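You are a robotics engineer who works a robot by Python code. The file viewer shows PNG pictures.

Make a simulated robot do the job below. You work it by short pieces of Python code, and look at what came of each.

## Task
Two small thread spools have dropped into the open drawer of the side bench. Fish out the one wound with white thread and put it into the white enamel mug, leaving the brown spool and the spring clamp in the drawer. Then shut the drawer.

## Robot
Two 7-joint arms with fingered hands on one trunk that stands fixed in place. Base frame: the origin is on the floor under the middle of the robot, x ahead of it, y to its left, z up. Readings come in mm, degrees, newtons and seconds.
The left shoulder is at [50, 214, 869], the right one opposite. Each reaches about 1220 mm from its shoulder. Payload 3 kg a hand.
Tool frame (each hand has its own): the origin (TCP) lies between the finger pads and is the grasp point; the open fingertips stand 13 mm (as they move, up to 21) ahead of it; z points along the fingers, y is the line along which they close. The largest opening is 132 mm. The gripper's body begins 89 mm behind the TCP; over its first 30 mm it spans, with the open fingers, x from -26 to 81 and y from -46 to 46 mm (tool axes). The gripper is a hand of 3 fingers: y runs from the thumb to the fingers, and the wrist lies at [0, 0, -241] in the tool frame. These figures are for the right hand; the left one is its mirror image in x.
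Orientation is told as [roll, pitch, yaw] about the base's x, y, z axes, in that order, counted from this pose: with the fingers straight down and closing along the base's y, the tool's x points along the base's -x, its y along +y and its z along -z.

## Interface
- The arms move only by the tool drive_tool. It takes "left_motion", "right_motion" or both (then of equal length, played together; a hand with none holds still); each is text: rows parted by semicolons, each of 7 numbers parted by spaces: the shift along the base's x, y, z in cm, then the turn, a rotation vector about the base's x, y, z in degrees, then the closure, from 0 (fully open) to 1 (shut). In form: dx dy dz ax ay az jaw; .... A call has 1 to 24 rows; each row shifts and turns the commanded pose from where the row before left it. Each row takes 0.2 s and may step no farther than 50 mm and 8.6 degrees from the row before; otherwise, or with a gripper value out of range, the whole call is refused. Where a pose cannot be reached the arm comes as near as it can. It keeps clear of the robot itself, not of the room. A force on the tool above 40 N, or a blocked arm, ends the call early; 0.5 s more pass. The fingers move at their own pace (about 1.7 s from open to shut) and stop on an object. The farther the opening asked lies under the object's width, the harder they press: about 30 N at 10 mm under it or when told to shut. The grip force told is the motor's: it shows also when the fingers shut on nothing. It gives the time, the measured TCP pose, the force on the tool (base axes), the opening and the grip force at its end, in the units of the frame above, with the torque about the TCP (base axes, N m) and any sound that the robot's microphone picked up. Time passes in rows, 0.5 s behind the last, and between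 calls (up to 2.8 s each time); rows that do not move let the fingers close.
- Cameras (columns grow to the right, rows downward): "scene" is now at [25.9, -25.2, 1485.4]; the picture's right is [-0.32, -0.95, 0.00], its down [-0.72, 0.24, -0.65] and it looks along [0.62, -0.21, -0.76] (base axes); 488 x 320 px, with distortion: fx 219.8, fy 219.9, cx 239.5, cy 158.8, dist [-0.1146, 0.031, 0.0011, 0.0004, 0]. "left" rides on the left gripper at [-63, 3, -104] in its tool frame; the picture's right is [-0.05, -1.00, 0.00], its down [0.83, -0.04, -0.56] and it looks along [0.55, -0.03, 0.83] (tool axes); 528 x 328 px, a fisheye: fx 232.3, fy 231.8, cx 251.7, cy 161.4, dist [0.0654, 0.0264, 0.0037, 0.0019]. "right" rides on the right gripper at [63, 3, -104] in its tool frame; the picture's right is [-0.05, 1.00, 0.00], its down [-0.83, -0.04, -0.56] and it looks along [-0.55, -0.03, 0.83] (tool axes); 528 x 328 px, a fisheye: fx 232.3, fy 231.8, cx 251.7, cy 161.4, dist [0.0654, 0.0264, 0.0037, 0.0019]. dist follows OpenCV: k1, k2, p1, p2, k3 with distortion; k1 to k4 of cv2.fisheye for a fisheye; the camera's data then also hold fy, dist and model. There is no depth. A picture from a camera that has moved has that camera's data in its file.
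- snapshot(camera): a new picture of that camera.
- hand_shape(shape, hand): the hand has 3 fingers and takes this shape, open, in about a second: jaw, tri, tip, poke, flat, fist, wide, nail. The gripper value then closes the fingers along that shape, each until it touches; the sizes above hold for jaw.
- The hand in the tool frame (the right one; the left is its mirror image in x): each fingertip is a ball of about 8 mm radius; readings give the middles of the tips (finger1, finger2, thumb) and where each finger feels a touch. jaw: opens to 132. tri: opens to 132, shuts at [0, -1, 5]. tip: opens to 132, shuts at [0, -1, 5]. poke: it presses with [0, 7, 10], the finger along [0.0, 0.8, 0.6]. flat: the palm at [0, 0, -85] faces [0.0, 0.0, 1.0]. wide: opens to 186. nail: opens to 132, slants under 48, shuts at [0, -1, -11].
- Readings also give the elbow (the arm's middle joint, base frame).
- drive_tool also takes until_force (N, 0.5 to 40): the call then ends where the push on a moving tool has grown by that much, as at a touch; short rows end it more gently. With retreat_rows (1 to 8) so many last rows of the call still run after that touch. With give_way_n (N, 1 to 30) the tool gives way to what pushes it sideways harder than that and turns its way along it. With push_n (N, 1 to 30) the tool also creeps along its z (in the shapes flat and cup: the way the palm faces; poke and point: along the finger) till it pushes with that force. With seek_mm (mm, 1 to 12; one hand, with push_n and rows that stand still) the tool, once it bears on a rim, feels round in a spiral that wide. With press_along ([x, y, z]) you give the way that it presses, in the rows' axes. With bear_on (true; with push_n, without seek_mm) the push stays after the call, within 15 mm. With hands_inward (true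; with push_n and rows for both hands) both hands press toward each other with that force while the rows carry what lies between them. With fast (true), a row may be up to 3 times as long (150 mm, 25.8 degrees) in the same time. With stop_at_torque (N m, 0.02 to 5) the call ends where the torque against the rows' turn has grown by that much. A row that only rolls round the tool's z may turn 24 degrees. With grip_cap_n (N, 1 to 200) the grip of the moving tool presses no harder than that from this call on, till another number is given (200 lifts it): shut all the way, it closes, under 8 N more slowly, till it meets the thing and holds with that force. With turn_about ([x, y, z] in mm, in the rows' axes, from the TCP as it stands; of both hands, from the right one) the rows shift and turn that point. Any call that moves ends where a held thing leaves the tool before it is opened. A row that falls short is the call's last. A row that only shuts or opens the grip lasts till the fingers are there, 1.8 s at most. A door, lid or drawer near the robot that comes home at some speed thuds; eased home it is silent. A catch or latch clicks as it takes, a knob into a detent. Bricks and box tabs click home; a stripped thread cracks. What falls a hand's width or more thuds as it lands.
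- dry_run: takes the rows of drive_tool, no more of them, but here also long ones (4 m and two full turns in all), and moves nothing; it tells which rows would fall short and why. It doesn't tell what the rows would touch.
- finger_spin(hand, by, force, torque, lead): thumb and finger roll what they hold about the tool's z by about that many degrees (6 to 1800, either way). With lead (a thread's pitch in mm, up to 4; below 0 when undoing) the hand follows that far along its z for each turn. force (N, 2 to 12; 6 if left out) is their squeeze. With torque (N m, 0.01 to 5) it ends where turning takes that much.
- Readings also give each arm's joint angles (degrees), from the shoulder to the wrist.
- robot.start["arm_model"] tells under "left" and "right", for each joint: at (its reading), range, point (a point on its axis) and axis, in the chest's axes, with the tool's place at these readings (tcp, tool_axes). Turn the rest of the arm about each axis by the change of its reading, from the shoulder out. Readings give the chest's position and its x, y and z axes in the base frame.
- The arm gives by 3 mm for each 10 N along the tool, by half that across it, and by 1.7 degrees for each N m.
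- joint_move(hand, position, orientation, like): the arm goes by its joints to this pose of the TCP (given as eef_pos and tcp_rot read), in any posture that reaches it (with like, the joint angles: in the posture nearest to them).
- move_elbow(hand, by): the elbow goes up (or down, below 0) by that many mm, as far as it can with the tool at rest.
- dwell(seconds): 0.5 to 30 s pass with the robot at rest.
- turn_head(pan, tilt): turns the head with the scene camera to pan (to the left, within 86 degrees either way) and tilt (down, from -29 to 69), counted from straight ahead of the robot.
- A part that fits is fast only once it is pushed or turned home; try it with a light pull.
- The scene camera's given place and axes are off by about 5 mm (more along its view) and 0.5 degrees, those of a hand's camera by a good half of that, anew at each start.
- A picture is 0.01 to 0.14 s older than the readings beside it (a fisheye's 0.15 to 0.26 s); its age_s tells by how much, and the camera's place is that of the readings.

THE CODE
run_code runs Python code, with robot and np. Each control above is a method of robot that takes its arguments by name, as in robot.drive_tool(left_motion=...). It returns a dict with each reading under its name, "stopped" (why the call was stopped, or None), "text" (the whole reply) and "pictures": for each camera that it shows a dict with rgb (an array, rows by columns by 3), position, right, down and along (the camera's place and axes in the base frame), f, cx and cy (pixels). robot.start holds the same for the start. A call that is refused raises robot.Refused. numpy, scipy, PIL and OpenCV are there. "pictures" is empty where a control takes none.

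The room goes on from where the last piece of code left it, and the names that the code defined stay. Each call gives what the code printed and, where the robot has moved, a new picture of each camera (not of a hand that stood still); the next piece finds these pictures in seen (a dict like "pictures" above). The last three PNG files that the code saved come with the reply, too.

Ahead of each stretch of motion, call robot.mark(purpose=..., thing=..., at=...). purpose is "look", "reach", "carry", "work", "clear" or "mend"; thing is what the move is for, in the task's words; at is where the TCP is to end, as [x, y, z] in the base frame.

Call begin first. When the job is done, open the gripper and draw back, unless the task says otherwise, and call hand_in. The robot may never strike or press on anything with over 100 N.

Request:
begin()

```text
The code runs in /workdir/runs/start0.
time_s: 0.0
left_eef_pos: [434.2, 40.7, 1245.5]
left_tcp_rot: [0.0, 0.0, -20.5]
left_ft_force: [0.4, 0.0, -0.1]
left_torque: [0.02, -0.04, 0.06]
left_gripper_width: 131.7
left_finger_force: 0.2
left_shape: jaw
left_fingertips: [[-12.7, 74.3, 4.8], [11.8, 73.6, 4.7], [0.3, -75.1, 4.7]]
left_joint angles: [-24.4, 2.5, 0.1, 14.7, -0.2, 37.9, 93.8]
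left_elbow: [206.8, 142.7, 1505.4]
right_eef_pos: [352.0, -401.3, 1205.3]
right_tcp_rot: [0.0, 0.0, -20.5]
right_ft_force: [-0.2, 0.0, -0.1]
right_torque: [0.06, -0.01, 0.02]
right_gripper_width: 132.0
right_finger_force: 0.1
right_shape: jaw
right_fingertips: [[12.5, 74.1, 5.1], [-12.0, 73.8, 5.1], [-0.2, -75.7, 3.9]]
right_joint angles: [22.7, -1.7, 5.1, 20.5, -10.5, 34.4, -93.7]
right_elbow: [120.2, -297.1, 1501.7]
chest position: [-0.1, 0.0, 953.9]
chest axes: [[1.0, 0.0, 0.0], [0.0, 1.0, 0.0], [0.0, 0.0, 1.0]]
head pan, tilt: [-18.4, 49.3]
at 0 s; pictures: scene, right, left
```

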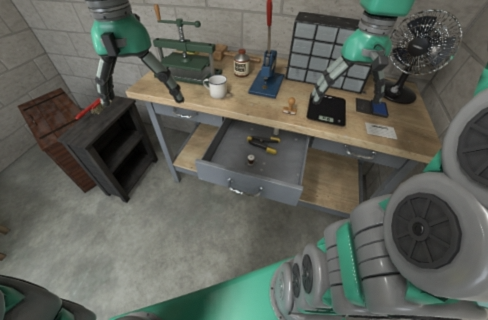

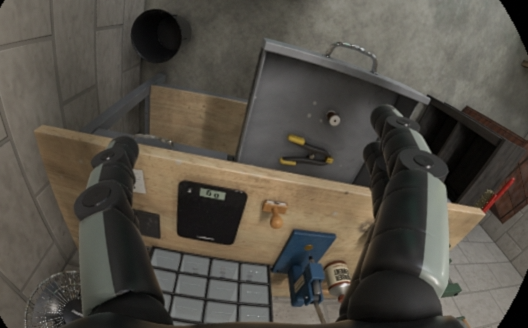

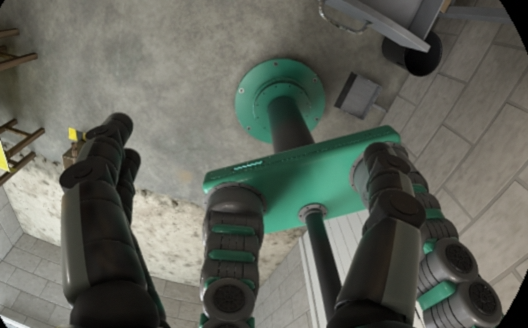

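```python
from PIL import Image
import cv2
s=robot.start
print(s.keys())
for k,v in s['pictures'].items():
    print(k,{a:(b if a!='rgb' else b.shape) for a,b in v.items()})
def up(pic,box,sc,name):
    im=Image.fromarray(pic['rgb']).crop(box)
    im=im.resize((im.width*sc,im.height*sc),Image.BICUBIC); im.save(name)
up(s['pictures']['scene'],(170,50,330,220),6,'a.png')
up(s['pictures']['right'],(220,20,440,220),5,'b.png')
print(s['arm_model'])
```

```text
dict_keys(['stopped', 'text', 'time_s', 'left_eef_pos', 'left_tcp_rot', 'left_ft_force', 'left_torque', 'left_gripper_width', 'left_finger_force', 'left_shape', 'left_fingertips', 'left_joint angles', 'left_elbow', 'right_eef_pos', 'right_tcp_rot', 'right_ft_force', 'right_torque', 'right_gripper_width', 'right_finger_force', 'right_shape', 'right_fingertips', 'right_joint angles', 'right_elbow', 'chest position', 'chest axes', 'head pan, tilt', 'pictures', 'arm_model'])
scene {'position': array([  25.9,  -25.2, 1485.4]), 'right': array([-0.3154, -0.949 ,  0.    ]), 'down': array([-0.7193,  0.239 , -0.6523]), 'along': array([ 0.619 , -0.2057, -0.758 ]), 'f': 219.8, 'cx': 239.5, 'cy': 158.8, 'fy': 219.9, 'dist': array([-0.1146,  0.031 ,  0.0011,  0.0004,  0.    ]), 'model': 'radial', 'age_s': 0.129, 'rgb': (320, 488, 3)}
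right {'position': array([ 293.3, -375.3, 1309.2]), 'right': array([0.3988, 0.9171, 0.001 ]), 'down': array([ 0.7625, -0.3322,  0.5552]), 'along': array([ 0.5095, -0.2206, -0.8317]), 'f': 232.3, 'cx': 251.7, 'cy': 161.4, 'fy': 231.8, 'dist': array([0.0654, 0.0264, 0.0037, 0.0019]), 'model': 'fisheye', 'age_s': 0.199, 'rgb': (328, 528, 3)}
left {'position': array([ 493.3,   22.3, 1349.4]), 'right': array([-0.3009, -0.9537, -0.0014]), 'down': array([-0.7938,  0.2497,  0.5547]), 'along': array([-0.5286,  0.1679, -0.8321]), 'f': 232.3, 'cx': 251.7, 'cy': 161.4, 'fy': 231.8, 'dist': array([0.0654, 0.0264, 0.0037, 0.0019]), 'model': 'fisheye', 'age_s': 0.186, 'rgb': (328, 528, 3)}
{'left': {'at': [-24.37, 2.46, 0.08, 14.71, -0.16, 37.92, 93.76], 'range': [[-141.0, 141.0], [-24.0, 37.0], [-36.0, 36.0], [-17.0, 37.0], [-164.0, 164.0], [-39.0, 39.0], [-172.0, 172.0]], 'point': [[50.0, 213.8, -85.0], [58.9, 209.7, 151.2], [76.7, 201.8, 301.4], [207.2, 143.4, 554.5], [270.4, 114.9, 585.1], [434.4, 40.9, 533.1], [434.4, 40.9, 473.1]], 'axis': [[0.0, 0.0, 1.0], [1.2377, 2.7328, 0.0], [-1.8067, 0.8183, 0.2573], [1.6491, 3.6442, -0.0105], [-0.8343, 0.3764, -0.4029], [1.2337, 2.7346, -0.0001], [-0.0001, 0.0, 1.0]], 'slides': [False, False, False, False, False, False, False], 'tcp': [434.4, 40.9, 291.8], 'tool_axes': [[-0.9365, 0.3506, -0.0001], [0.3506, 0.9365, 0.0], [0.0001, 0.0, -1.0]]}, 'right': {'at': [22.68, -1.74, 5.13, 20.46, -10.51, 34.42, -93.65], 'range': [[-141.0, 141.0], [-24.0, 37.0], [-36.0, 36.0], [-17.0, 37.0], [-164.0, 164.0], [-39.0, 39.0], [-172.0, 172.0]], 'point': [[50.0, -213.7, -85.0], [43.6, -211.1, 151.3], [28.3, -212.0, 301.9], [123.0, -298.0, 550.4], [190.3, -328.2, 567.7], [351.9, -400.8, 492.9], [351.9, -400.8, 432.9]], 'axis': [[0.0, 0.0, -1.0], [1.1569, 2.768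, 0.0], [1.8376, -0.7681, 0.1821], [1.4579, 3.6565, 0.7102], [0.888, -0.3986, 0.2292], [1.2284, 2.737, 0.0001], [-0.0001, 0.0, -1.0]], 'slides': [False, False, False, False, False, False, False], 'tcp': [351.9, -400.8, 251.5], 'tool_axes': [[-0.9366, 0.3505, 0.0001], [0.3505, 0.9366, 0.0], [-0.0001, 0.0, -1.0]]}}
at 0 s; pictures: a.png, b.png
```

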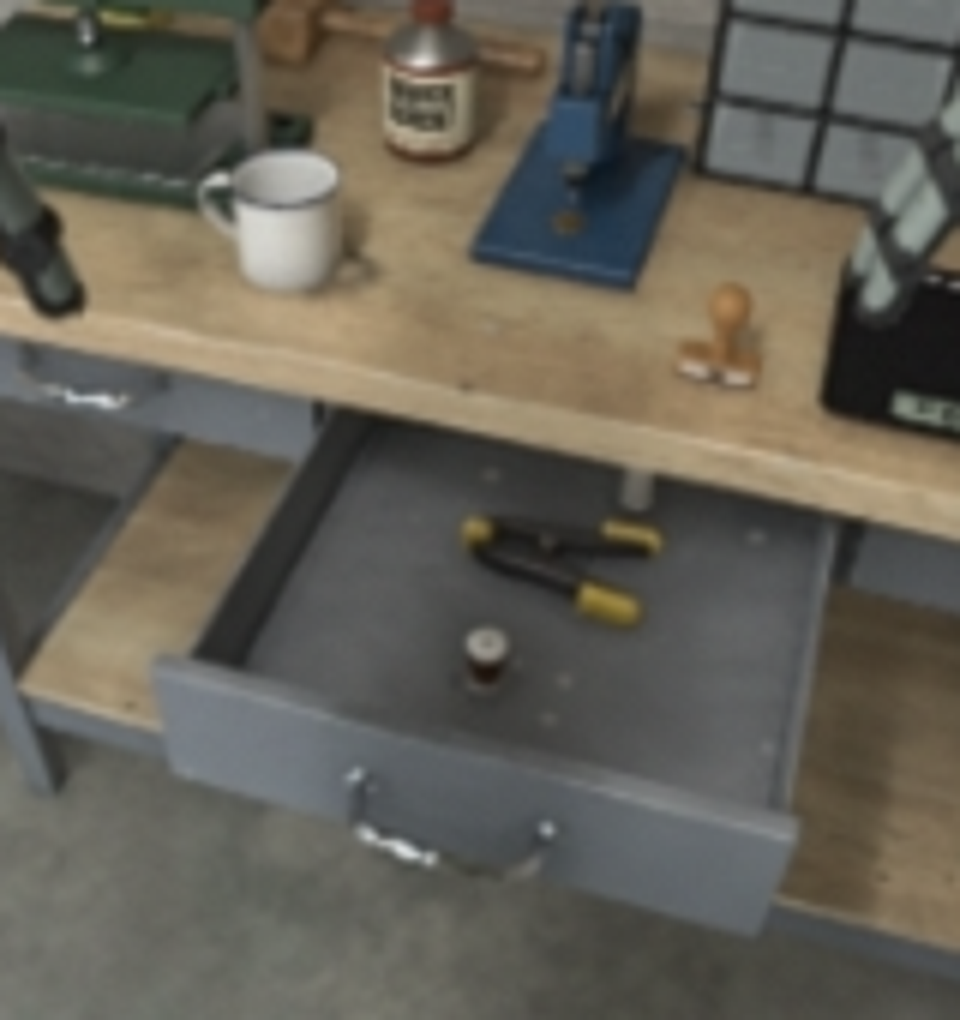

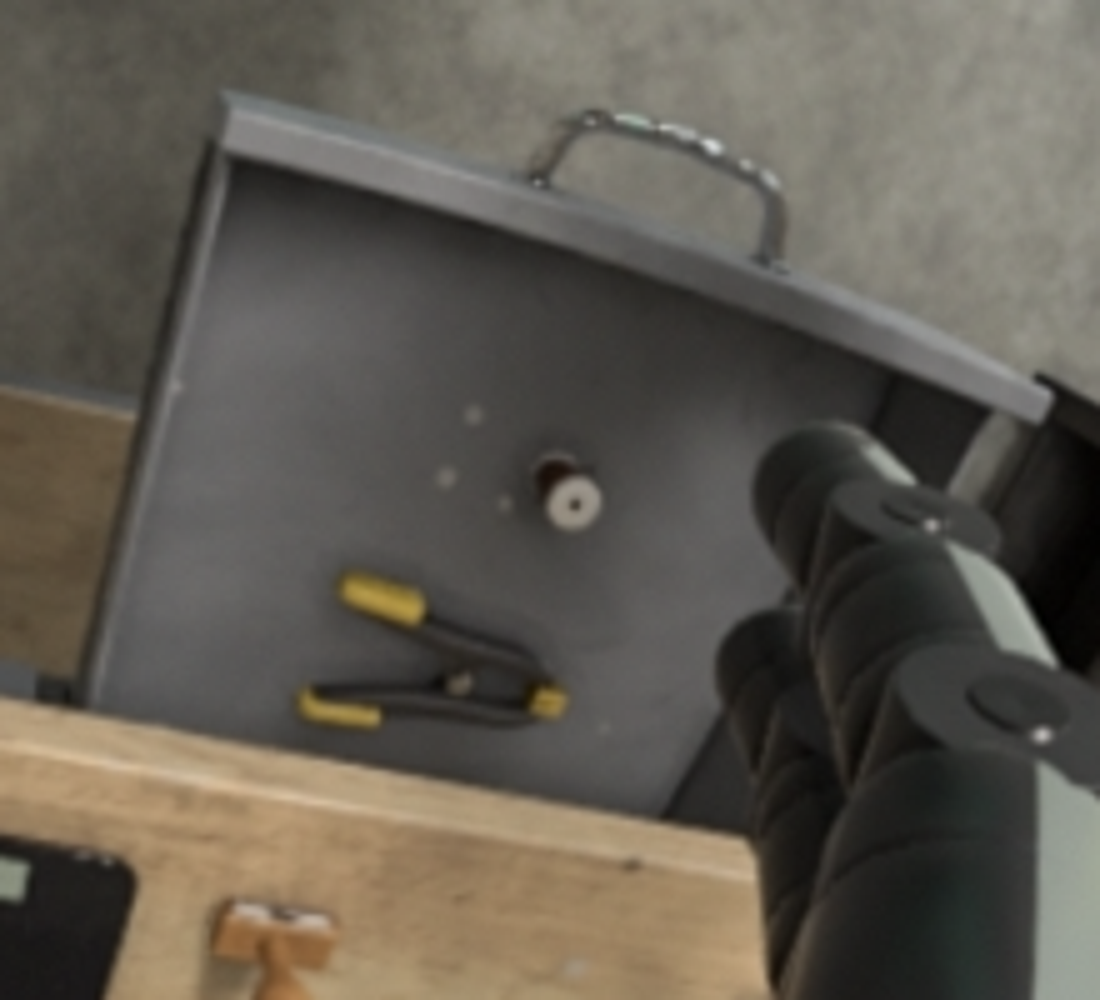

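```python
def ray(pic,u,v):
    K=np.array([[pic['f'],0,pic['cx']],[0,pic.get('fy',pic['f']),pic['cy']],[0,0,1]])
    p=np.array([[[u,v]]],float)
    if pic['model']=='fisheye':
        n=cv2.fisheye.undistortPoints(p,K,np.array(pic['dist'],float))[0,0]
    else:
        n=cv2.undistortPointsIter(p,K,np.array(pic['dist'],float),None,None,(3,100,1e-9))[0,0]
    d=n[0]*np.array(pic['right'])+n[1]*np.array(pic['down'])+np.array(pic['along'])
    return np.array(pic['position'],float),d/np.linalg.norm(d)
def proj(pic,P):
    K=np.array([[pic['f'],0,pic['cx']],[0,pic.get('fy',pic['f']),pic['cy']],[0,0,1]])
    P=np.atleast_2d(np.array(P,float))-pic['position']
    c=np.stack([P@pic['right'],P@pic['down'],P@pic['along']],1)
    if pic['model']=='fisheye':
        return cv2.fisheye.projectPoints(c[None],np.zeros(3),np.zeros(3),K,np.array(pic['dist'],float))[0].reshape(-1,2)
    return cv2.projectPoints(c,np.zeros(3),np.zeros(3),K,np.array(pic['dist'],float))[0].reshape(-1,2)
def tri(*rs):
    A=np.zeros((3,3));b=np.zeros(3)
    for o,d in rs:
        M=np.eye(3)-np.outer(d,d);A+=M;b+=M@o
    P=np.linalg.solve(A,b)
    return P.round(1),[round(float(np.linalg.norm(np.cross(P-o,d))),1) for o,d in rs]
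def atz(r,z):
    o,d=r;return (o+d*(z-o[2])/d[2]).round(1)
S0=s['pictures']['scene'];R0=s['pictures']['right']
sa=lambda x,y:ray(S0,170+(x+.5)/6-.5,50+(y+.5)/6-.5)
rb=lambda x,y:ray(R0,220+(x+.5)/5-.5,20+(y+.5)/5-.5)
for n,a,b in [('brown top',(487,644),(574,503)),('front R top outer',(795,828),(224,93)),('front L top outer',(157,668),(1053,396)),
 ('handle R',(547,829),(540,180)),('handle L',(355,775),(770,262)),('clamp tip',(477,532),(548,702)),('clamp h1',(608,603),(383,598)),('clamp h2',(632,535),(342,710)),('clamp pivot',(548,542),(458,682)),
 ('spot1',(565,680),(446,477)),('spot2',(549,717),(473,413)),('knot',(466,386),(632,863)),('stamp',(731,308),(285,1010))]:
    print(n,*tri(sa(*a),rb(*b)))
up(S0,(250,105,300,155),18,'a.png')
up(R0,(120,130,400,328),4,'b.png')
```

```text
brown top [ 594.7 -268.6  774.4] [5.6, 5.6]
front R top outer [ 337.5 -360.1  863.2] [9.3, 9.3]
front L top outer [584.5 -37.4 848.2] [3.3, 3.3]
handle R [ 425.1 -245.7  793. ] [5.6, 5.6]
handle L [ 502.1 -145.   788.9] [8.0, 8.0]
clamp tip [ 727.3 -309.   752.1] [4.7, 4.7]
clamp h1 [ 624.1 -379.4  749.6] [6.3, 6.3]
clamp h2 [ 682.  -424.5  754.8] [5.8, 5.8]
clamp pivot [ 688.7 -355.5  760. ] [7.2, 7.2]
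spot1 [ 574.  -324.4  736.6] [6.1, 6.1]
spot2 [ 544.  -299.9  738.2] [6.6, 6.6]
knot [ 747.3 -303.1  881.9] [5.9, 5.9]
stamp [ 706.3 -487.6  940.5] [4.1, 4.1]
at 0 s; pictures: a.png, b.png
```

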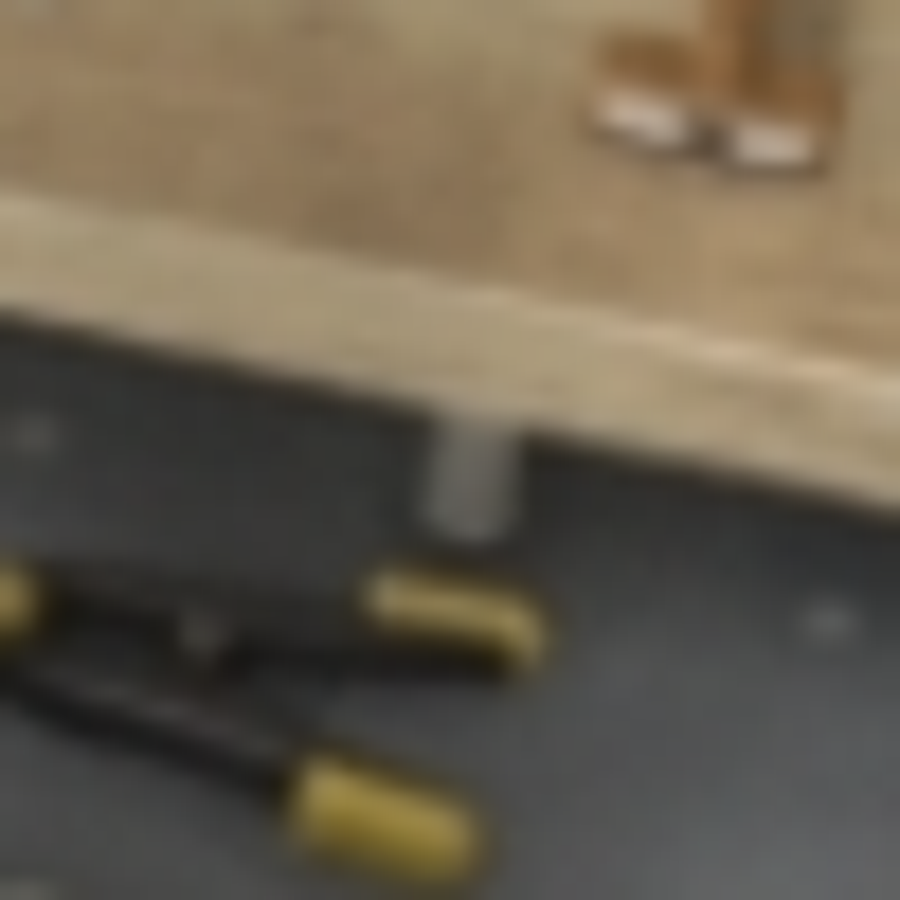

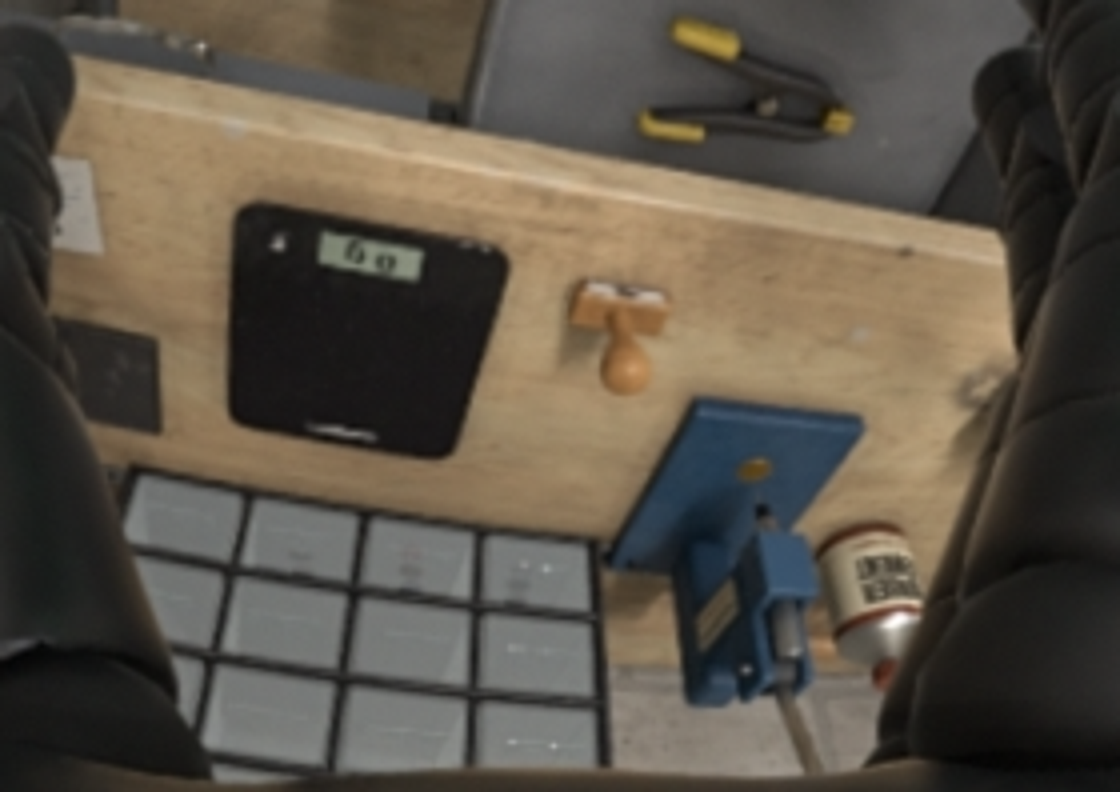

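```python
def mean_snap(cam,n=6):
    ps=[robot.snapshot(camera=cam)['pictures'][cam] for _ in range(n)]
    p=dict(ps[-1]);p['rgb']=np.mean([q['rgb'] for q in ps],0).round().astype(np.uint8);return p
for z in (730,738,745):
    print('white base',atz(sa(637,501),z),'brown base',atz(sa(484,682),z),atz(rb(555,472),z))
n=np.array([0.794,-0.607]);t=np.array([0.607,0.794])
for z in (882,):
  for p in [(0,288),(330,358),(640,422),(950,490)]:
    P=atz(sa(*p),z);print('edge top',P,P[:2]@n,P[:2]@t)
for p in [(0,725),(300,777),(700,855)]:
    P=atz(rb(*p),882);print('edge topR',P,P[:2]@n,P[:2]@t)
for p in [(340,402),(640,467),(830,513)]:
    for z in (840,850):
        P=atz(sa(*p),z);print('edge bot',P,P[:2]@n,P[:2]@t)
P=atz(sa(637,501),738);print(P[:2]@n,P[:2]@t)
for P in [(337.5,-360.1),(584.5,-37.4),(425,-245.7),(502,-145),(594.7,-268.6),(682,-424.5),(727,-309),(624,-379)]:print(P,np.array(P)@n,np.array(P)@t)
S1=mean_snap('scene');R1=mean_snap('right')
up(S1,(170,50,330,220),6,'a.png')
up(R1,(220,20,440,220),5,'b.png')
```

```text
white base [ 748.  -458.8  730. ] brown base [ 602.8 -267.4  730. ] [ 591.  -268.4  730. ]
white base [ 740.4 -454.2  738. ] brown base [ 596.7 -264.9  738. ] [ 586.9 -269.9  738. ]
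white base [ 733.7 -450.2  745. ] brown base [ 591.4 -262.6  745. ] [ 583.3 -271.2  745. ]
edge top [1002.4   11.4  882. ] 788.9858 617.5083999999999
edge top [ 821.1 -218.2  882. ] 784.4008000000001 325.15689999999995
edge top [ 678.4 -408.8  882. ] 786.7912 87.20159999999996
edge top [ 546.3 -585.1  882. ] 788.9179 -132.96530000000007
edge topR [ 534.2 -558.1  882. ] 762.9215 -118.87200000000001
edge topR [ 615.5 -444.6  882. ] 758.5792 20.596099999999957
edge topR [ 750.1 -268.9  882. ] 758.8017000000001 241.8041
edge bot [ 819.2 -223.6  840. ] 786.1700000000001 319.716
edge bot [ 806.9 -220.5  850. ] 774.5220999999999 314.7113
edge bot [ 676.1 -413.4  840. ] 787.7572 82.1531
edge bot [ 666.  -407.4  850. ] 776.0957999999999 80.7864
edge bot [ 588.2 -524.2  840. ] 785.2202000000001 -59.17740000000006
edge bot [ 579.5 -516.4  850. ] 773.5778 -58.26509999999998
863.577 88.78799999999998
(337.5, -360.1) 486.55570000000006 -81.05690000000006
(584.5, -37.4) 486.7948 325.0959
(425, -245.7) 486.5899 62.88919999999997
(502, -145) 486.603 189.584
(594.7, -268.6) 635.2320000000001 147.7145
(682, -424.5) 799.1795000000001 76.92099999999998
(727, -309) 764.801 195.94299999999998
(624, -379) 725.509 77.84199999999996
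at 0 s; pictures: a.png, b.png
```

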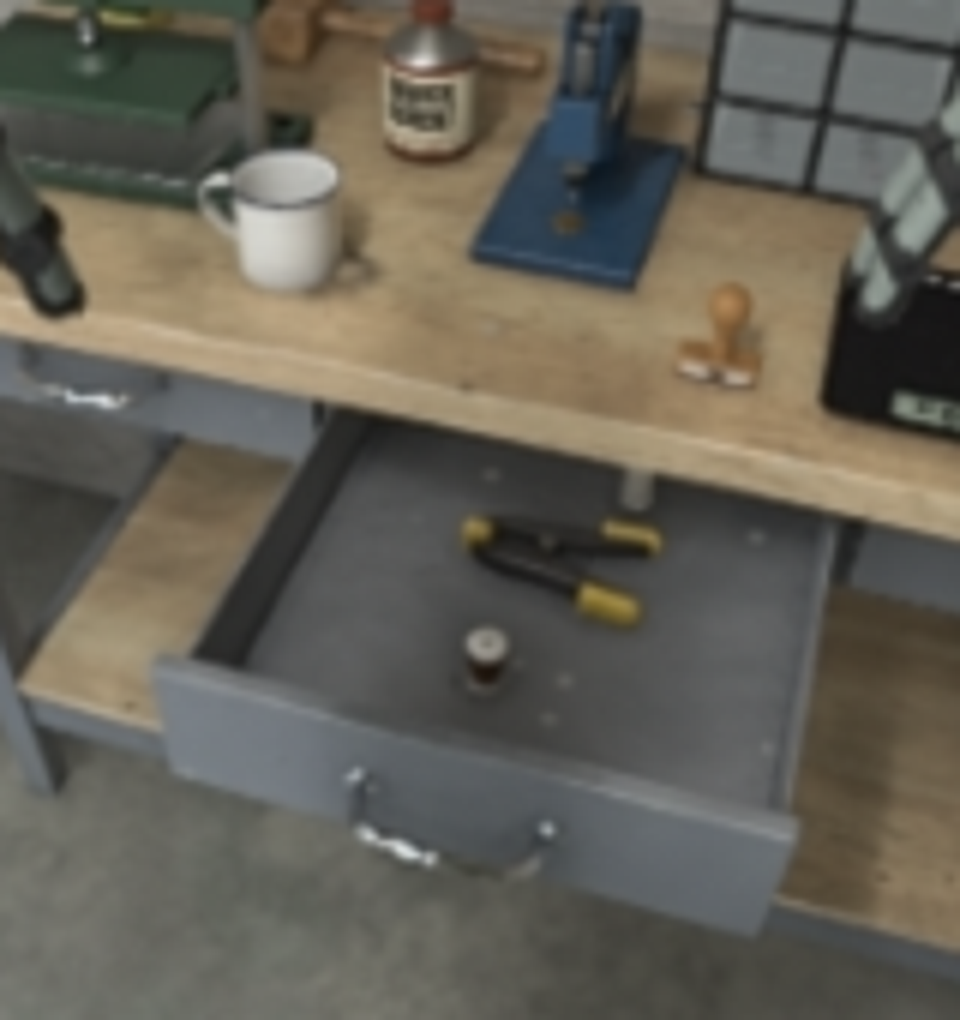

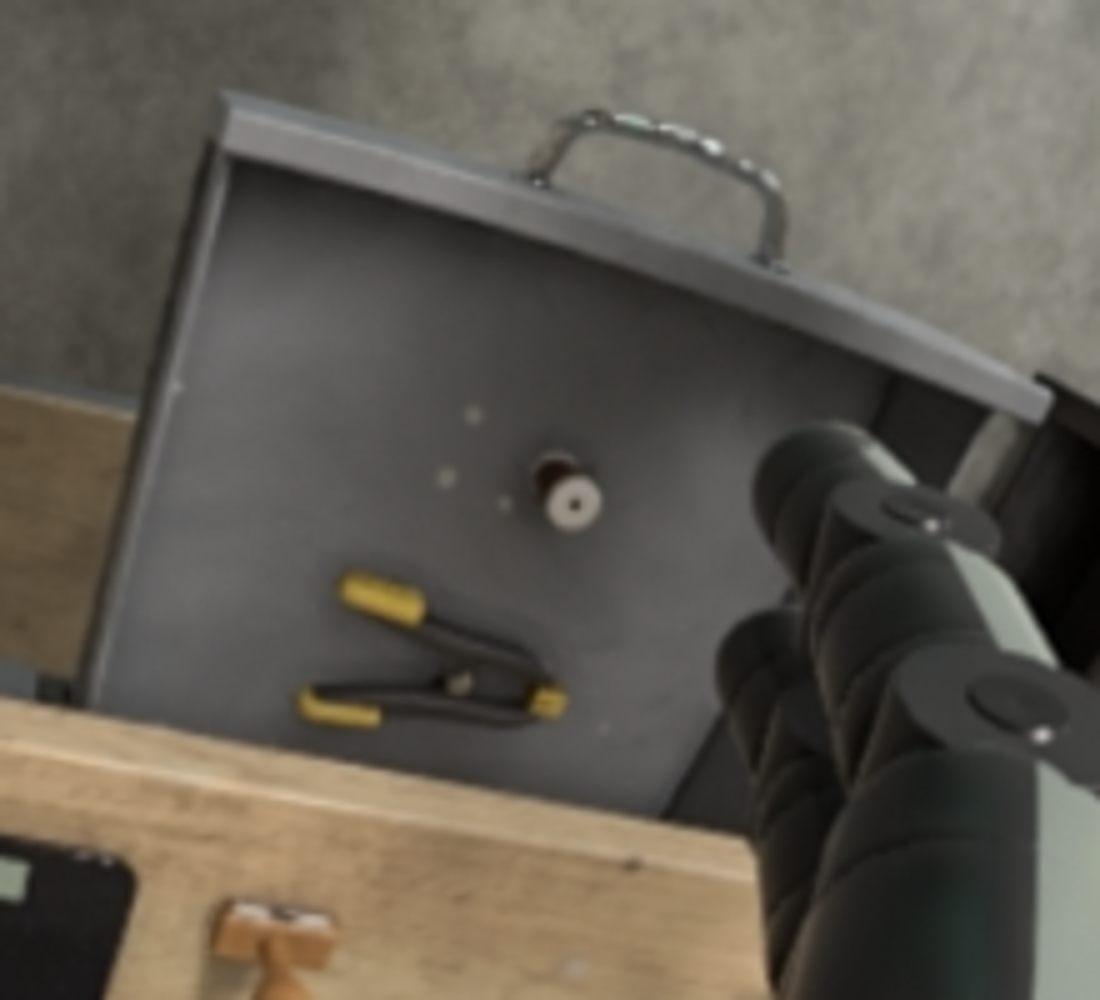

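```python
L1=mean_snap('left')
up(L1,(300,0,460,80),7,'a.png')
up(S1,(190,150,310,215),9,'b.png')
up(R1,(310,25,400,85),12,'c.png')
```

```text
at 0 s; pictures: a.png, b.png, c.png
```

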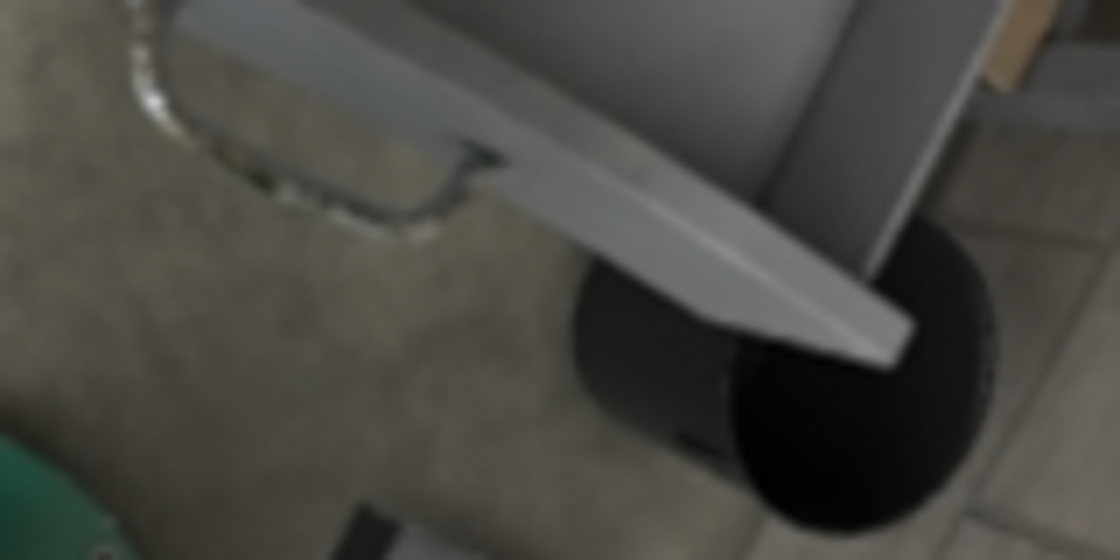

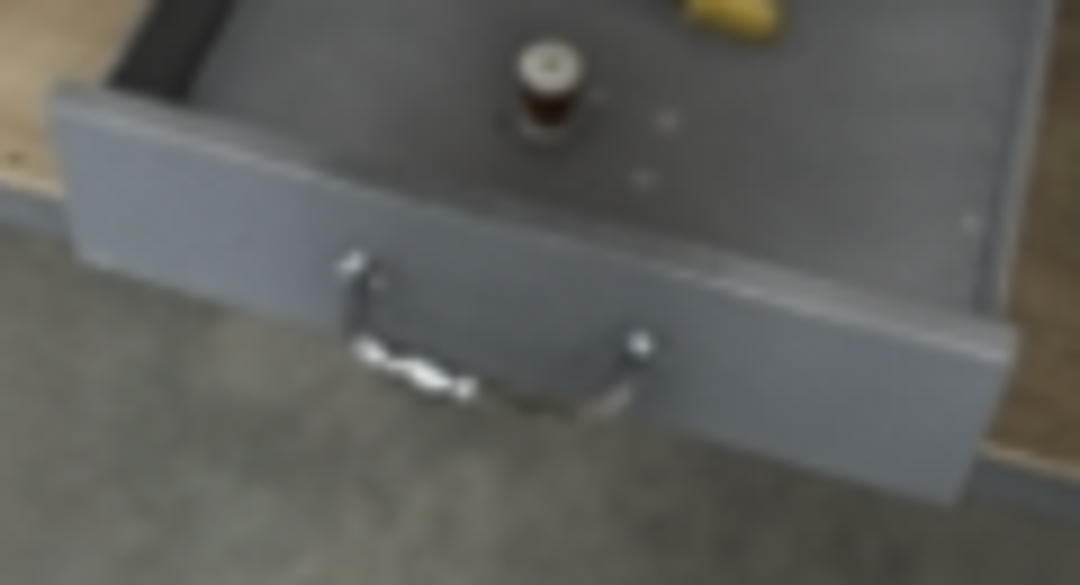

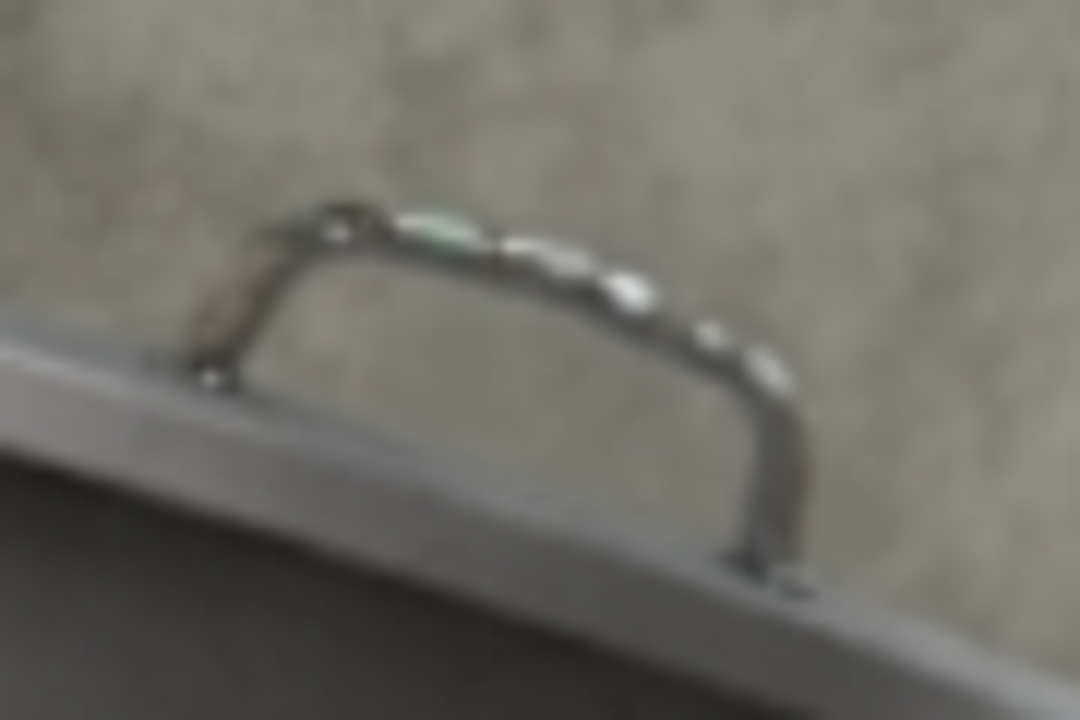

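```python
from scipy.optimize import least_squares
from scipy.spatial.transform import Rotation as Rot
def px(x0,y0,sc): return lambda x,y:(x0+(x+.5)/sc-.5,y0+(y+.5)/sc-.5)
A=px(170,50,6);B=px(220,20,5);La=px(300,0,7);Sb=px(190,150,9);Rc=px(310,25,12);Rd=px(120,130,4)
def corr(pic,e):
    # e: shift (right,down,along) mm, rotation deg in camera axes
    M=np.stack([pic['right'],pic['down'],pic['along']],1)
    M2=M@Rot.from_rotvec(np.radians(e[3:])).as_matrix()
    q=dict(pic);q['position']=pic['position']+M@e[:3];q['right'],q['down'],q['along']=M2.T;return q
def W(a,nn,tt,z):
    c,s_=np.cos(np.radians(a)),np.sin(np.radians(a));return np.array([c*nn-s_*tt,s_*nn+c*tt,z])
names=dict(a=-37.4,nf=487,th=18,tR=-81,tL=325,zt=855,zb=725,zh=790,hw=64,so=45,zf=738,ne=770,zB=882,
 bn=635,bt=147,bz=774,s1n=652,s1t=91,s2n=614,s2t=92,kn=777,kt=213,c1n=765,c1t=196,cz=752,c2n=763,c2t=135,c2z=758)
keys=list(names);x0=np.r_[[names[k] for k in keys],np.zeros(18)]
def obs(p):
    w=lambda *v:W(p['a'],*v);tm=(p['tR']+p['tL'])/2
    return [
    ('S',w(p['nf'],p['tR'],p['zt']),Sb(1012,357)),('R',w(p['nf'],p['tR'],p['zt']),B(224,95)),('L',w(p['nf'],p['tR'],p['zt']),La(893,368)),
    ('S',w(p['nf']+p['th'],p['tR'],p['zt']),Sb(1017,328)),('R',w(p['nf']+p['th'],p['tR'],p['zt']),B(216,148)),('L',w(p['nf']+p['th'],p['tR'],p['zt']),La(917,324)),
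    ('S',w(p['nf'],p['tR'],p['zb']),Sb(953,505)),('L',w(p['nf'],p['tR'],p['zb']),La(703,320)),('S',w(p['nf'],p['tL'],p['zb']),Sb(78,258)),
    ('S',w(p['nf'],p['tL'],p['zt']),Sb(48,103)),('R',w(p['nf'],p['tL'],p['zt']),B(1054,397)),('R',w(p['nf']+p['th'],p['tL'],p['zt']),B(1042,424)),
    ('S',w(p['nf']-2,tm-p['hw'],p['zh']),Sb(638,350)),('R',w(p['nf']-2,tm-p['hw'],p['zh']),Rc(210,378)),('L',w(p['nf']-2,tm-p['hw'],p['zh']),La(483,158)),
    ('S',w(p['nf']-2,tm+p['hw'],p['zh']),Sb(358,270)),('R',w(p['nf']-2,tm+p['hw'],p['zh']),Rc(772,570)),
    ('S',w(p['nf']-p['so'],tm,p['zh']),Sb(478,392)),('R',w(p['nf']-p['so'],tm,p['zh']),Rc(570,275)),('L',w(p['nf']-p['so'],tm,p['zh']),La(275,187)),
    ('S',w(p['bn'],p['bt'],p['bz']),Sb(550,66)),('R',w(p['bn'],p['bt'],p['bz']),B(574,503)),
    ('S',w(p['s1n'],p['s1t'],p['zf']),Sb(666,119)),('R',w(p['s1n'],p['s1t'],p['zf']),B(446,477)),
    ('S',w(p['s2n'],p['s2t'],p['zf']),Sb(643,178)),('R',w(p['s2n'],p['s2t'],p['zf']),B(473,413)),
    ('S',w(p['kn'],p['kt'],p['zB']),A(466,386)),('R',w(p['kn'],p['kt'],p['zB']),B(632,863)),
    ('S',w(p['c1n'],p['c1t'],p['cz']),A(477,532)),('R',w(p['c1n'],p['c1t'],p['cz']),B(548,702)),
    ('S',w(p['c2n'],p['c2t'],p['c2z']),A(548,542)),('R',w(p['c2n'],p['c2t'],p['c2z']),B(458,682))]
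def res(x):
    p=dict(zip(keys,x));e=x[len(keys):].reshape(3,6)
    C={'S':corr(S1,e[0]),'R':corr(R1,e[1]),'L':corr(L1,e[2])}
    r=[(proj(C[c],P)[0]-uv)/0.4 for c,P,uv in obs(p)]
    sg=np.array([[3,3,6,.35,.35,.35],[1.8,1.8,3,.2,.2,.2],[1.8,1.8,3,.2,.2,.2]])
    return np.r_[np.concatenate(r),(e/sg).ravel(),(p['ne']-770)]
f=least_squares(res,x0,loss='soft_l1')
p=dict(zip(keys,f.x.round(1)));E=f.x[len(keys):].reshape(3,6);print(p);print(E.round(2));print((f.fun[:-19]*.4).round(1).reshape(-1,2).tolist())
Sc=corr(S1,E[0]);Rcc=corr(R1,E[1])
def toB(P,a=None):
    a=p['a'] if a is None else a
    c,s_=np.cos(np.radians(a)),np.sin(np.radians(a));return np.array([c*P[0]+s_*P[1],-s_*P[0]+c*P[1],P[2]]).round(1)
print('white',toB(atz(ray(Sc,*A(637,501)),p['zf'])))
for q in [(0,288),(330,358),(640,422),(950,490)]:print('edge',toB(atz(ray(Sc,*A(*q)),p['zB'])))
for q in [(0,725),(300,777),(700,855)]:print('edgeR',toB(atz(ray(Rcc,*B(*q)),p['zB'])))
print('mug base',toB(atz(ray(Sc,*A(290,268)),p['zB'])))
```

```text
{'a': np.float64(-36.7), 'nf': np.float64(491.0), 'th': np.float64(16.6), 'tR': np.float64(-91.0), 'tL': np.float64(330.1), 'zt': np.float64(835.8), 'zb': np.float64(716.1), 'zh': np.float64(777.1), 'hw': np.float64(63.4), 'so': np.float64(43.0), 'zf': np.float64(725.7), 'ne': np.float64(770.0), 'zB': np.float64(880.4), 'bn': np.float64(638.7), 'bt': np.float64(139.7), 'bz': np.float64(766.2), 's1n': np.float64(656.6), 's1t': np.float64(82.3), 's2n': np.float64(617.5), 's2t': np.float64(84.0), 'kn': np.float64(778.2), 'kt': np.float64(200.2), 'c1n': np.float64(768.3), 'c1t': np.float64(185.4), 'cz': np.float64(747.7), 'c2n': np.float64(765.7), 'c2t': np.float64(124.4), 'c2z': np.float64(753.4)}
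[[  0.69   0.56 -12.5   -0.53   0.17   0.04]
 [  0.63   0.79   0.96  -0.1    0.04  -0.  ]
 [  0.28   0.1    1.62  -0.    -0.     0.07]]
[[0.1, 0.3], [0.5, 2.1], [-0.1, 0.0], [0.2, -0.2], [-0.1, -0.2], [-0.2, 0.2], [-0.1, 0.1], [0.4, -0.1], [0.1, 0.3], [-1.0, -0.1], [0.5, -0.3], [-0.3, 0.3], [0.2, -0.3], [-0.4, -0.4], [-0.1, 0.0], [0.3, 0.1], [-0.5, 0.2], [-1.0, -0.6], [0.3, -0.2], [0.2, -0.1], [-0.0, -0.0], [-0.0, -0.0], [0.0, 0.1], [0.0, 0.1], [0.0, -0.0], [0.0, -0.0], [0.1, 0.3], [0.1, 0.1], [-0.2, -0.4], [-0.1, -0.2], [0.2, 0.3], [0.1, 0.1]]
white [866.8  71.  725.7]
edge [787.5 601.9 880.4]
edge [780.4 309.4 880.4]
edge [780.7  70.2 880.4]
edge [ 780.9 -151.7  880.4]
edgeR [ 764.8 -126.8  880.4]
edgeR [762.1  13.4 880.4]
edgeR [765.1 235.8 880.4]
mug base [884.  384.2 880.4]
at 0 s; pictures: none, as the robot has not moved
```

```python
AZ=-36.9
N=W(AZ,1,0,0);T=W(AZ,0,1,0);Z=np.array([0,0,1.])
wb=lambda nn,tt,z:W(AZ,nn,tt,z)
tb=lambda P:toB(P,AZ)
R00=np.diag([-1.,1,-1])
def Rof(rpy):return Rot.from_euler('xyz',rpy,degrees=True).as_matrix()@R00
def rpyof(R):return Rot.from_matrix(R@R00.T).as_euler('xyz',degrees=True).round(1)
def frame(y,z):
    z=z/np.linalg.norm(z);y=y-z*(y@z);y=y/np.linalg.norm(y);return np.stack([np.cross(y,z),y,z],1)
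def Rhandle(th):
    c,s_=np.cos(np.radians(th)),np.sin(np.radians(th));return frame(c*N+s_*Z,s_*N-c*Z)
cmd={h:[np.array(s[h+'_eef_pos'],float),Rof(s[h+'_tcp_rot'])] for h in('left','right')}
def rows(start,poses):
    P,R=start;out=[]
    for P2,R2,j in poses:
        d=(P2-P)/10;rv=np.degrees(Rot.from_matrix(R2@R.T).as_rotvec())
        out.append(' '.join('%.3f'%v for v in [*d,*rv,j]));P,R=P2,R2
    return '; '.join(out)
for th in (35,45,55):
    Rh=Rhandle(th)
    ps=[(wb(400,120,850),Rh,.7),(wb(448,120,777),Rh,.7),(wb(370,120,777),Rh,1),(wb(290,120,777),Rh,1),(wb(760,120,777),Rh,1)]
    print(th,rpyof(Rh),robot.dry_run(left_motion=rows(cmd['left'],ps))['text'])
```

```text
35 [  35.     0.  -126.9] left hand would fall short: row 1, 2, 3, 4, 5 (row 1: joint 4 at its end (1 is at the shoulder); short by 56.0 mm and 14.0 degrees; another posture of the arm reaches the last pose)
left fingertips at the last pose, as now bent (base frame): [[724.0, -408.0, 815.0], [738.0, -389.0, 815.0], [633.0, -325.0, 731.0]]
45 [  45.     0.  -126.9] left hand would fall short: row 1, 2, 3, 4, 5 (row 1: joint 4 at its end (1 is at the shoulder); short by 119.0 mm and 30.0 degrees; another posture of the arm reaches the last pose)
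left fingertips at the last pose, as now bent (base frame): [[717.0, -403.0, 826.0], [732.0, -384.0, 826.0], [640.0, -330.0, 721.0]]
55 [  55.     0.  -126.9] left hand would fall short: row 1, 2, 3, 4, 5 (row 1: joint 4 at its end (1 is at the shoulder); short by 155.0 mm and 41.0 degrees; another posture of the arm reaches the last pose)
left fingertips at the last pose, as now bent (base frame): [[710.0, -398.0, 835.0], [724.0, -379.0, 835.0], [648.0, -336.0, 713.0]]
at 0 s; pictures: scene
```

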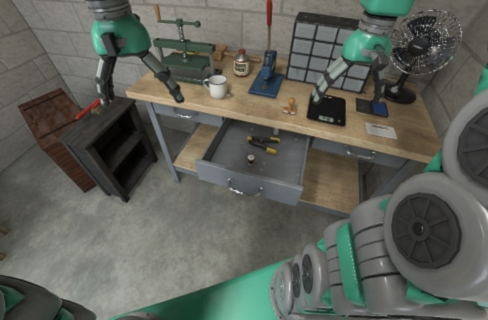

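```python
AM=s['arm_model'];CH=np.array(s['chest position'])
def fk(h,q,pts=False):
    m=AM[h];R=np.eye(3);t_=np.zeros(3);out=[]
    for i in range(7):
        p0=np.array(m['point'][i]);out.append(R@p0+t_+CH)
        Ri=Rot.from_rotvec(np.radians(q[i]-m['at'][i])*np.array(m['axis'][i])).as_matrix()
        t_=t_+R@(p0-Ri@p0);R=R@Ri
    P=R@np.array(m['tcp'])+t_+CH;Rt=R@np.array(m['tool_axes']).T
    return (P,Rt,np.array(out)) if pts else (P,Rt)
def ik(h,P,R,q0,w=0.02):
    rg=np.array(AM[h]['range']);q0=np.clip(q0,rg[:,0]+.01,rg[:,1]-.01);sc=np.linalg.norm(AM[h]['axis'],axis=1)
    def r(q):
        p_,R_=fk(h,q);return np.r_[p_-P,np.degrees(Rot.from_matrix(R_@R.T).as_rotvec())*4,(q-q0)*sc*w]
    f=least_squares(r,q0,bounds=(rg[:,0],rg[:,1]),max_nfev=60);return f.x,np.linalg.norm(f.fun[:3]),np.linalg.norm(f.fun[3:6])/4
np.set_printoptions(suppress=True,precision=1,linewidth=160)
for h in('left','right'):
  for th in (0,15,30,45):
    q=np.array(AM[h]['at'])
    for nn in (448,380,320,500,760):
        q,e1,e2=ik(h,wb(nn,120,777),Rhandle(th),q)
        print(h,th,nn,q,round(e1,1),round(e2,1))
```

```text
left 0 448 [-43.7  19.2  -1.5  16.3   1.9  19.    8.3] 0.0 0.0
left 0 380 [-44.7  18.1  -1.7  20.8   2.9  14.2   8.4] 0.0 0.0
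left 0 320 [-46.1  17.8  -1.6  24.3   3.9   9.9   8.4] 0.0 0.0
left 0 500 [-43.6  20.5  -0.9  12.3   0.9  23.    7.9] 0.0 0.0
left 0 760 [-42.4  27.7   0.   -3.5   0.   30.5   5.4] 83.4 19.6
left 15 448 [-55.9  18.4   6.1  20.4 -18.9   9.6  23.6] 0.0 0.0
left 15 380 [-51.7  18.3  -0.9  24.6 -14.3   4.3  30. ] 0.0 0.0
left 15 320 [-50.2  18.7  -5.3  27.7  -7.5  -0.4  30.3] 0.0 0.0
left 15 500 [-47.3  20.7 -11.5  25.7 -98.5  -0.9 131.1] 0.0 0.0
left 15 760 [ -40.3   27.3   -1.8   12.6 -164.    -6.6  172. ] 55.6 15.3
left 30 448 [-40.2  19.2 -17.8  23.4 -14.1  -0.2  52.5] 0.0 0.0
left 30 380 [-40.5  19.  -22.   26.6  -3.4  -4.4  50.3] 0.0 0.0
left 30 320 [-42.9  19.9 -24.2  29.5   3.7  -8.5  50.3] 0.0 0.0
left 30 500 [-44.6  19.8  -9.5  20.9 -21.6   3.   47.1] 0.0 0.0
left 30 760 [-43.2  28.7  -0.3  -3.5  -3.3  24.2   6.7] 30.2 5.5
left 45 448 [-24.7  17.4 -36.   22.6  17.5  -3.8  45.3] 0.0 0.0
left 45 380 [-31.6  18.5 -36.   26.6  21.1  -8.3  48.1] 0.0 0.0
left 45 320 [-36.9  20.3 -36.   29.8  25.7 -12.3  50.3] 0.0 0.0
left 45 500 [-21.1  18.1 -30.6  20.1  21.1  -1.5  27.8] 0.0 0.0
left 45 760 [-43.8  29.6  -0.7  -3.4  -6.6  19.9   9.1] 4.8 0.7
right 0 448 [ 12.2  13.7 -17.9  27.4  51.   11.5   4.4] 0.0 0.0
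right 0 380 [ 0.4 15.2 -7.7 30.6 45.1  5.1  3.6] 0.0 0.0
right 0 320 [-11.1  16.5  -0.5  32.4  37.1   0.4  11.7] 0.0 0.0
right 0 500 [ 6.8 15.2 -8.4 24.2 19.2 12.7 26.9] 0.0 0.0
right 0 760 [14.1 22.7 -1.2  4.6  0.9 31.1 24.9] 0.0 0.0
right 15 448 [ 1.8 15.8 -7.  30.6 48.6 -0.6 -2.3] 0.0 0.0
right 15 380 [-10.1  16.7  -3.3  32.4  40.1  -3.9  12.3] 0.0 0.0
right 15 320 [-21.1  17.5  -1.4  33.7  37.5  -6.3  23.6] 0.0 0.0
right 15 500 [  8.   16.4  -2.4  30.2  60.8  -1.9 -28.4] 0.0 0.0
right 15 760 [   5.4   20.2   12.    22.5  129.8   -6.  -124.3] 0.0 0.0
right 30 448 [-6.4 17.1 -9.6 31.5 44.3 -6.7 15.9] 0.0 0.0
right 30 380 [-17.8  17.9  -9.2  33.2  44.8  -8.4  27.1] 0.0 0.0
right 30 320 [-28.8  18.5  -8.6  34.3  47.8  -9.1  35. ] 0.0 0.0
right 30 500 [  1.5  16.6 -10.4  30.   46.6  -4.9   6.4] 0.0 0.0
right 30 760 [ 17.1  19.9   2.3  22.6  93.4  -3.3 -80.9] 0.0 0.0
right 45 448 [ -9.9  17.2 -24.1  31.8  59.4  -6.8  30.3] 0.0 0.0
right 45 380 [-22.5  17.8 -23.2  33.4  64.8  -7.   35.8] 0.0 0.0
right 45 320 [-34.1  18.2 -21.6  34.4  71.8  -6.9  37.2] 0.0 0.0
right 45 500 [ -0.9  16.9 -23.6  30.3  56.9  -6.6  23.3] 0.0 0.0
right 45 760 [ 25.9  19.7 -10.8  21.1  71.1  -4.3 -41.5] 0.0 0.0
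at 0 s; pictures: none, as the robot has not moved
```

```python
up(S1,(300,110,420,190),9,'a.png')
up(R1,(90,110,250,190),7,'b.png')
up(S1,(145,60,245,140),11,'c.png')
```

```text
at 0 s; pictures: a.png, b.png, c.png
```

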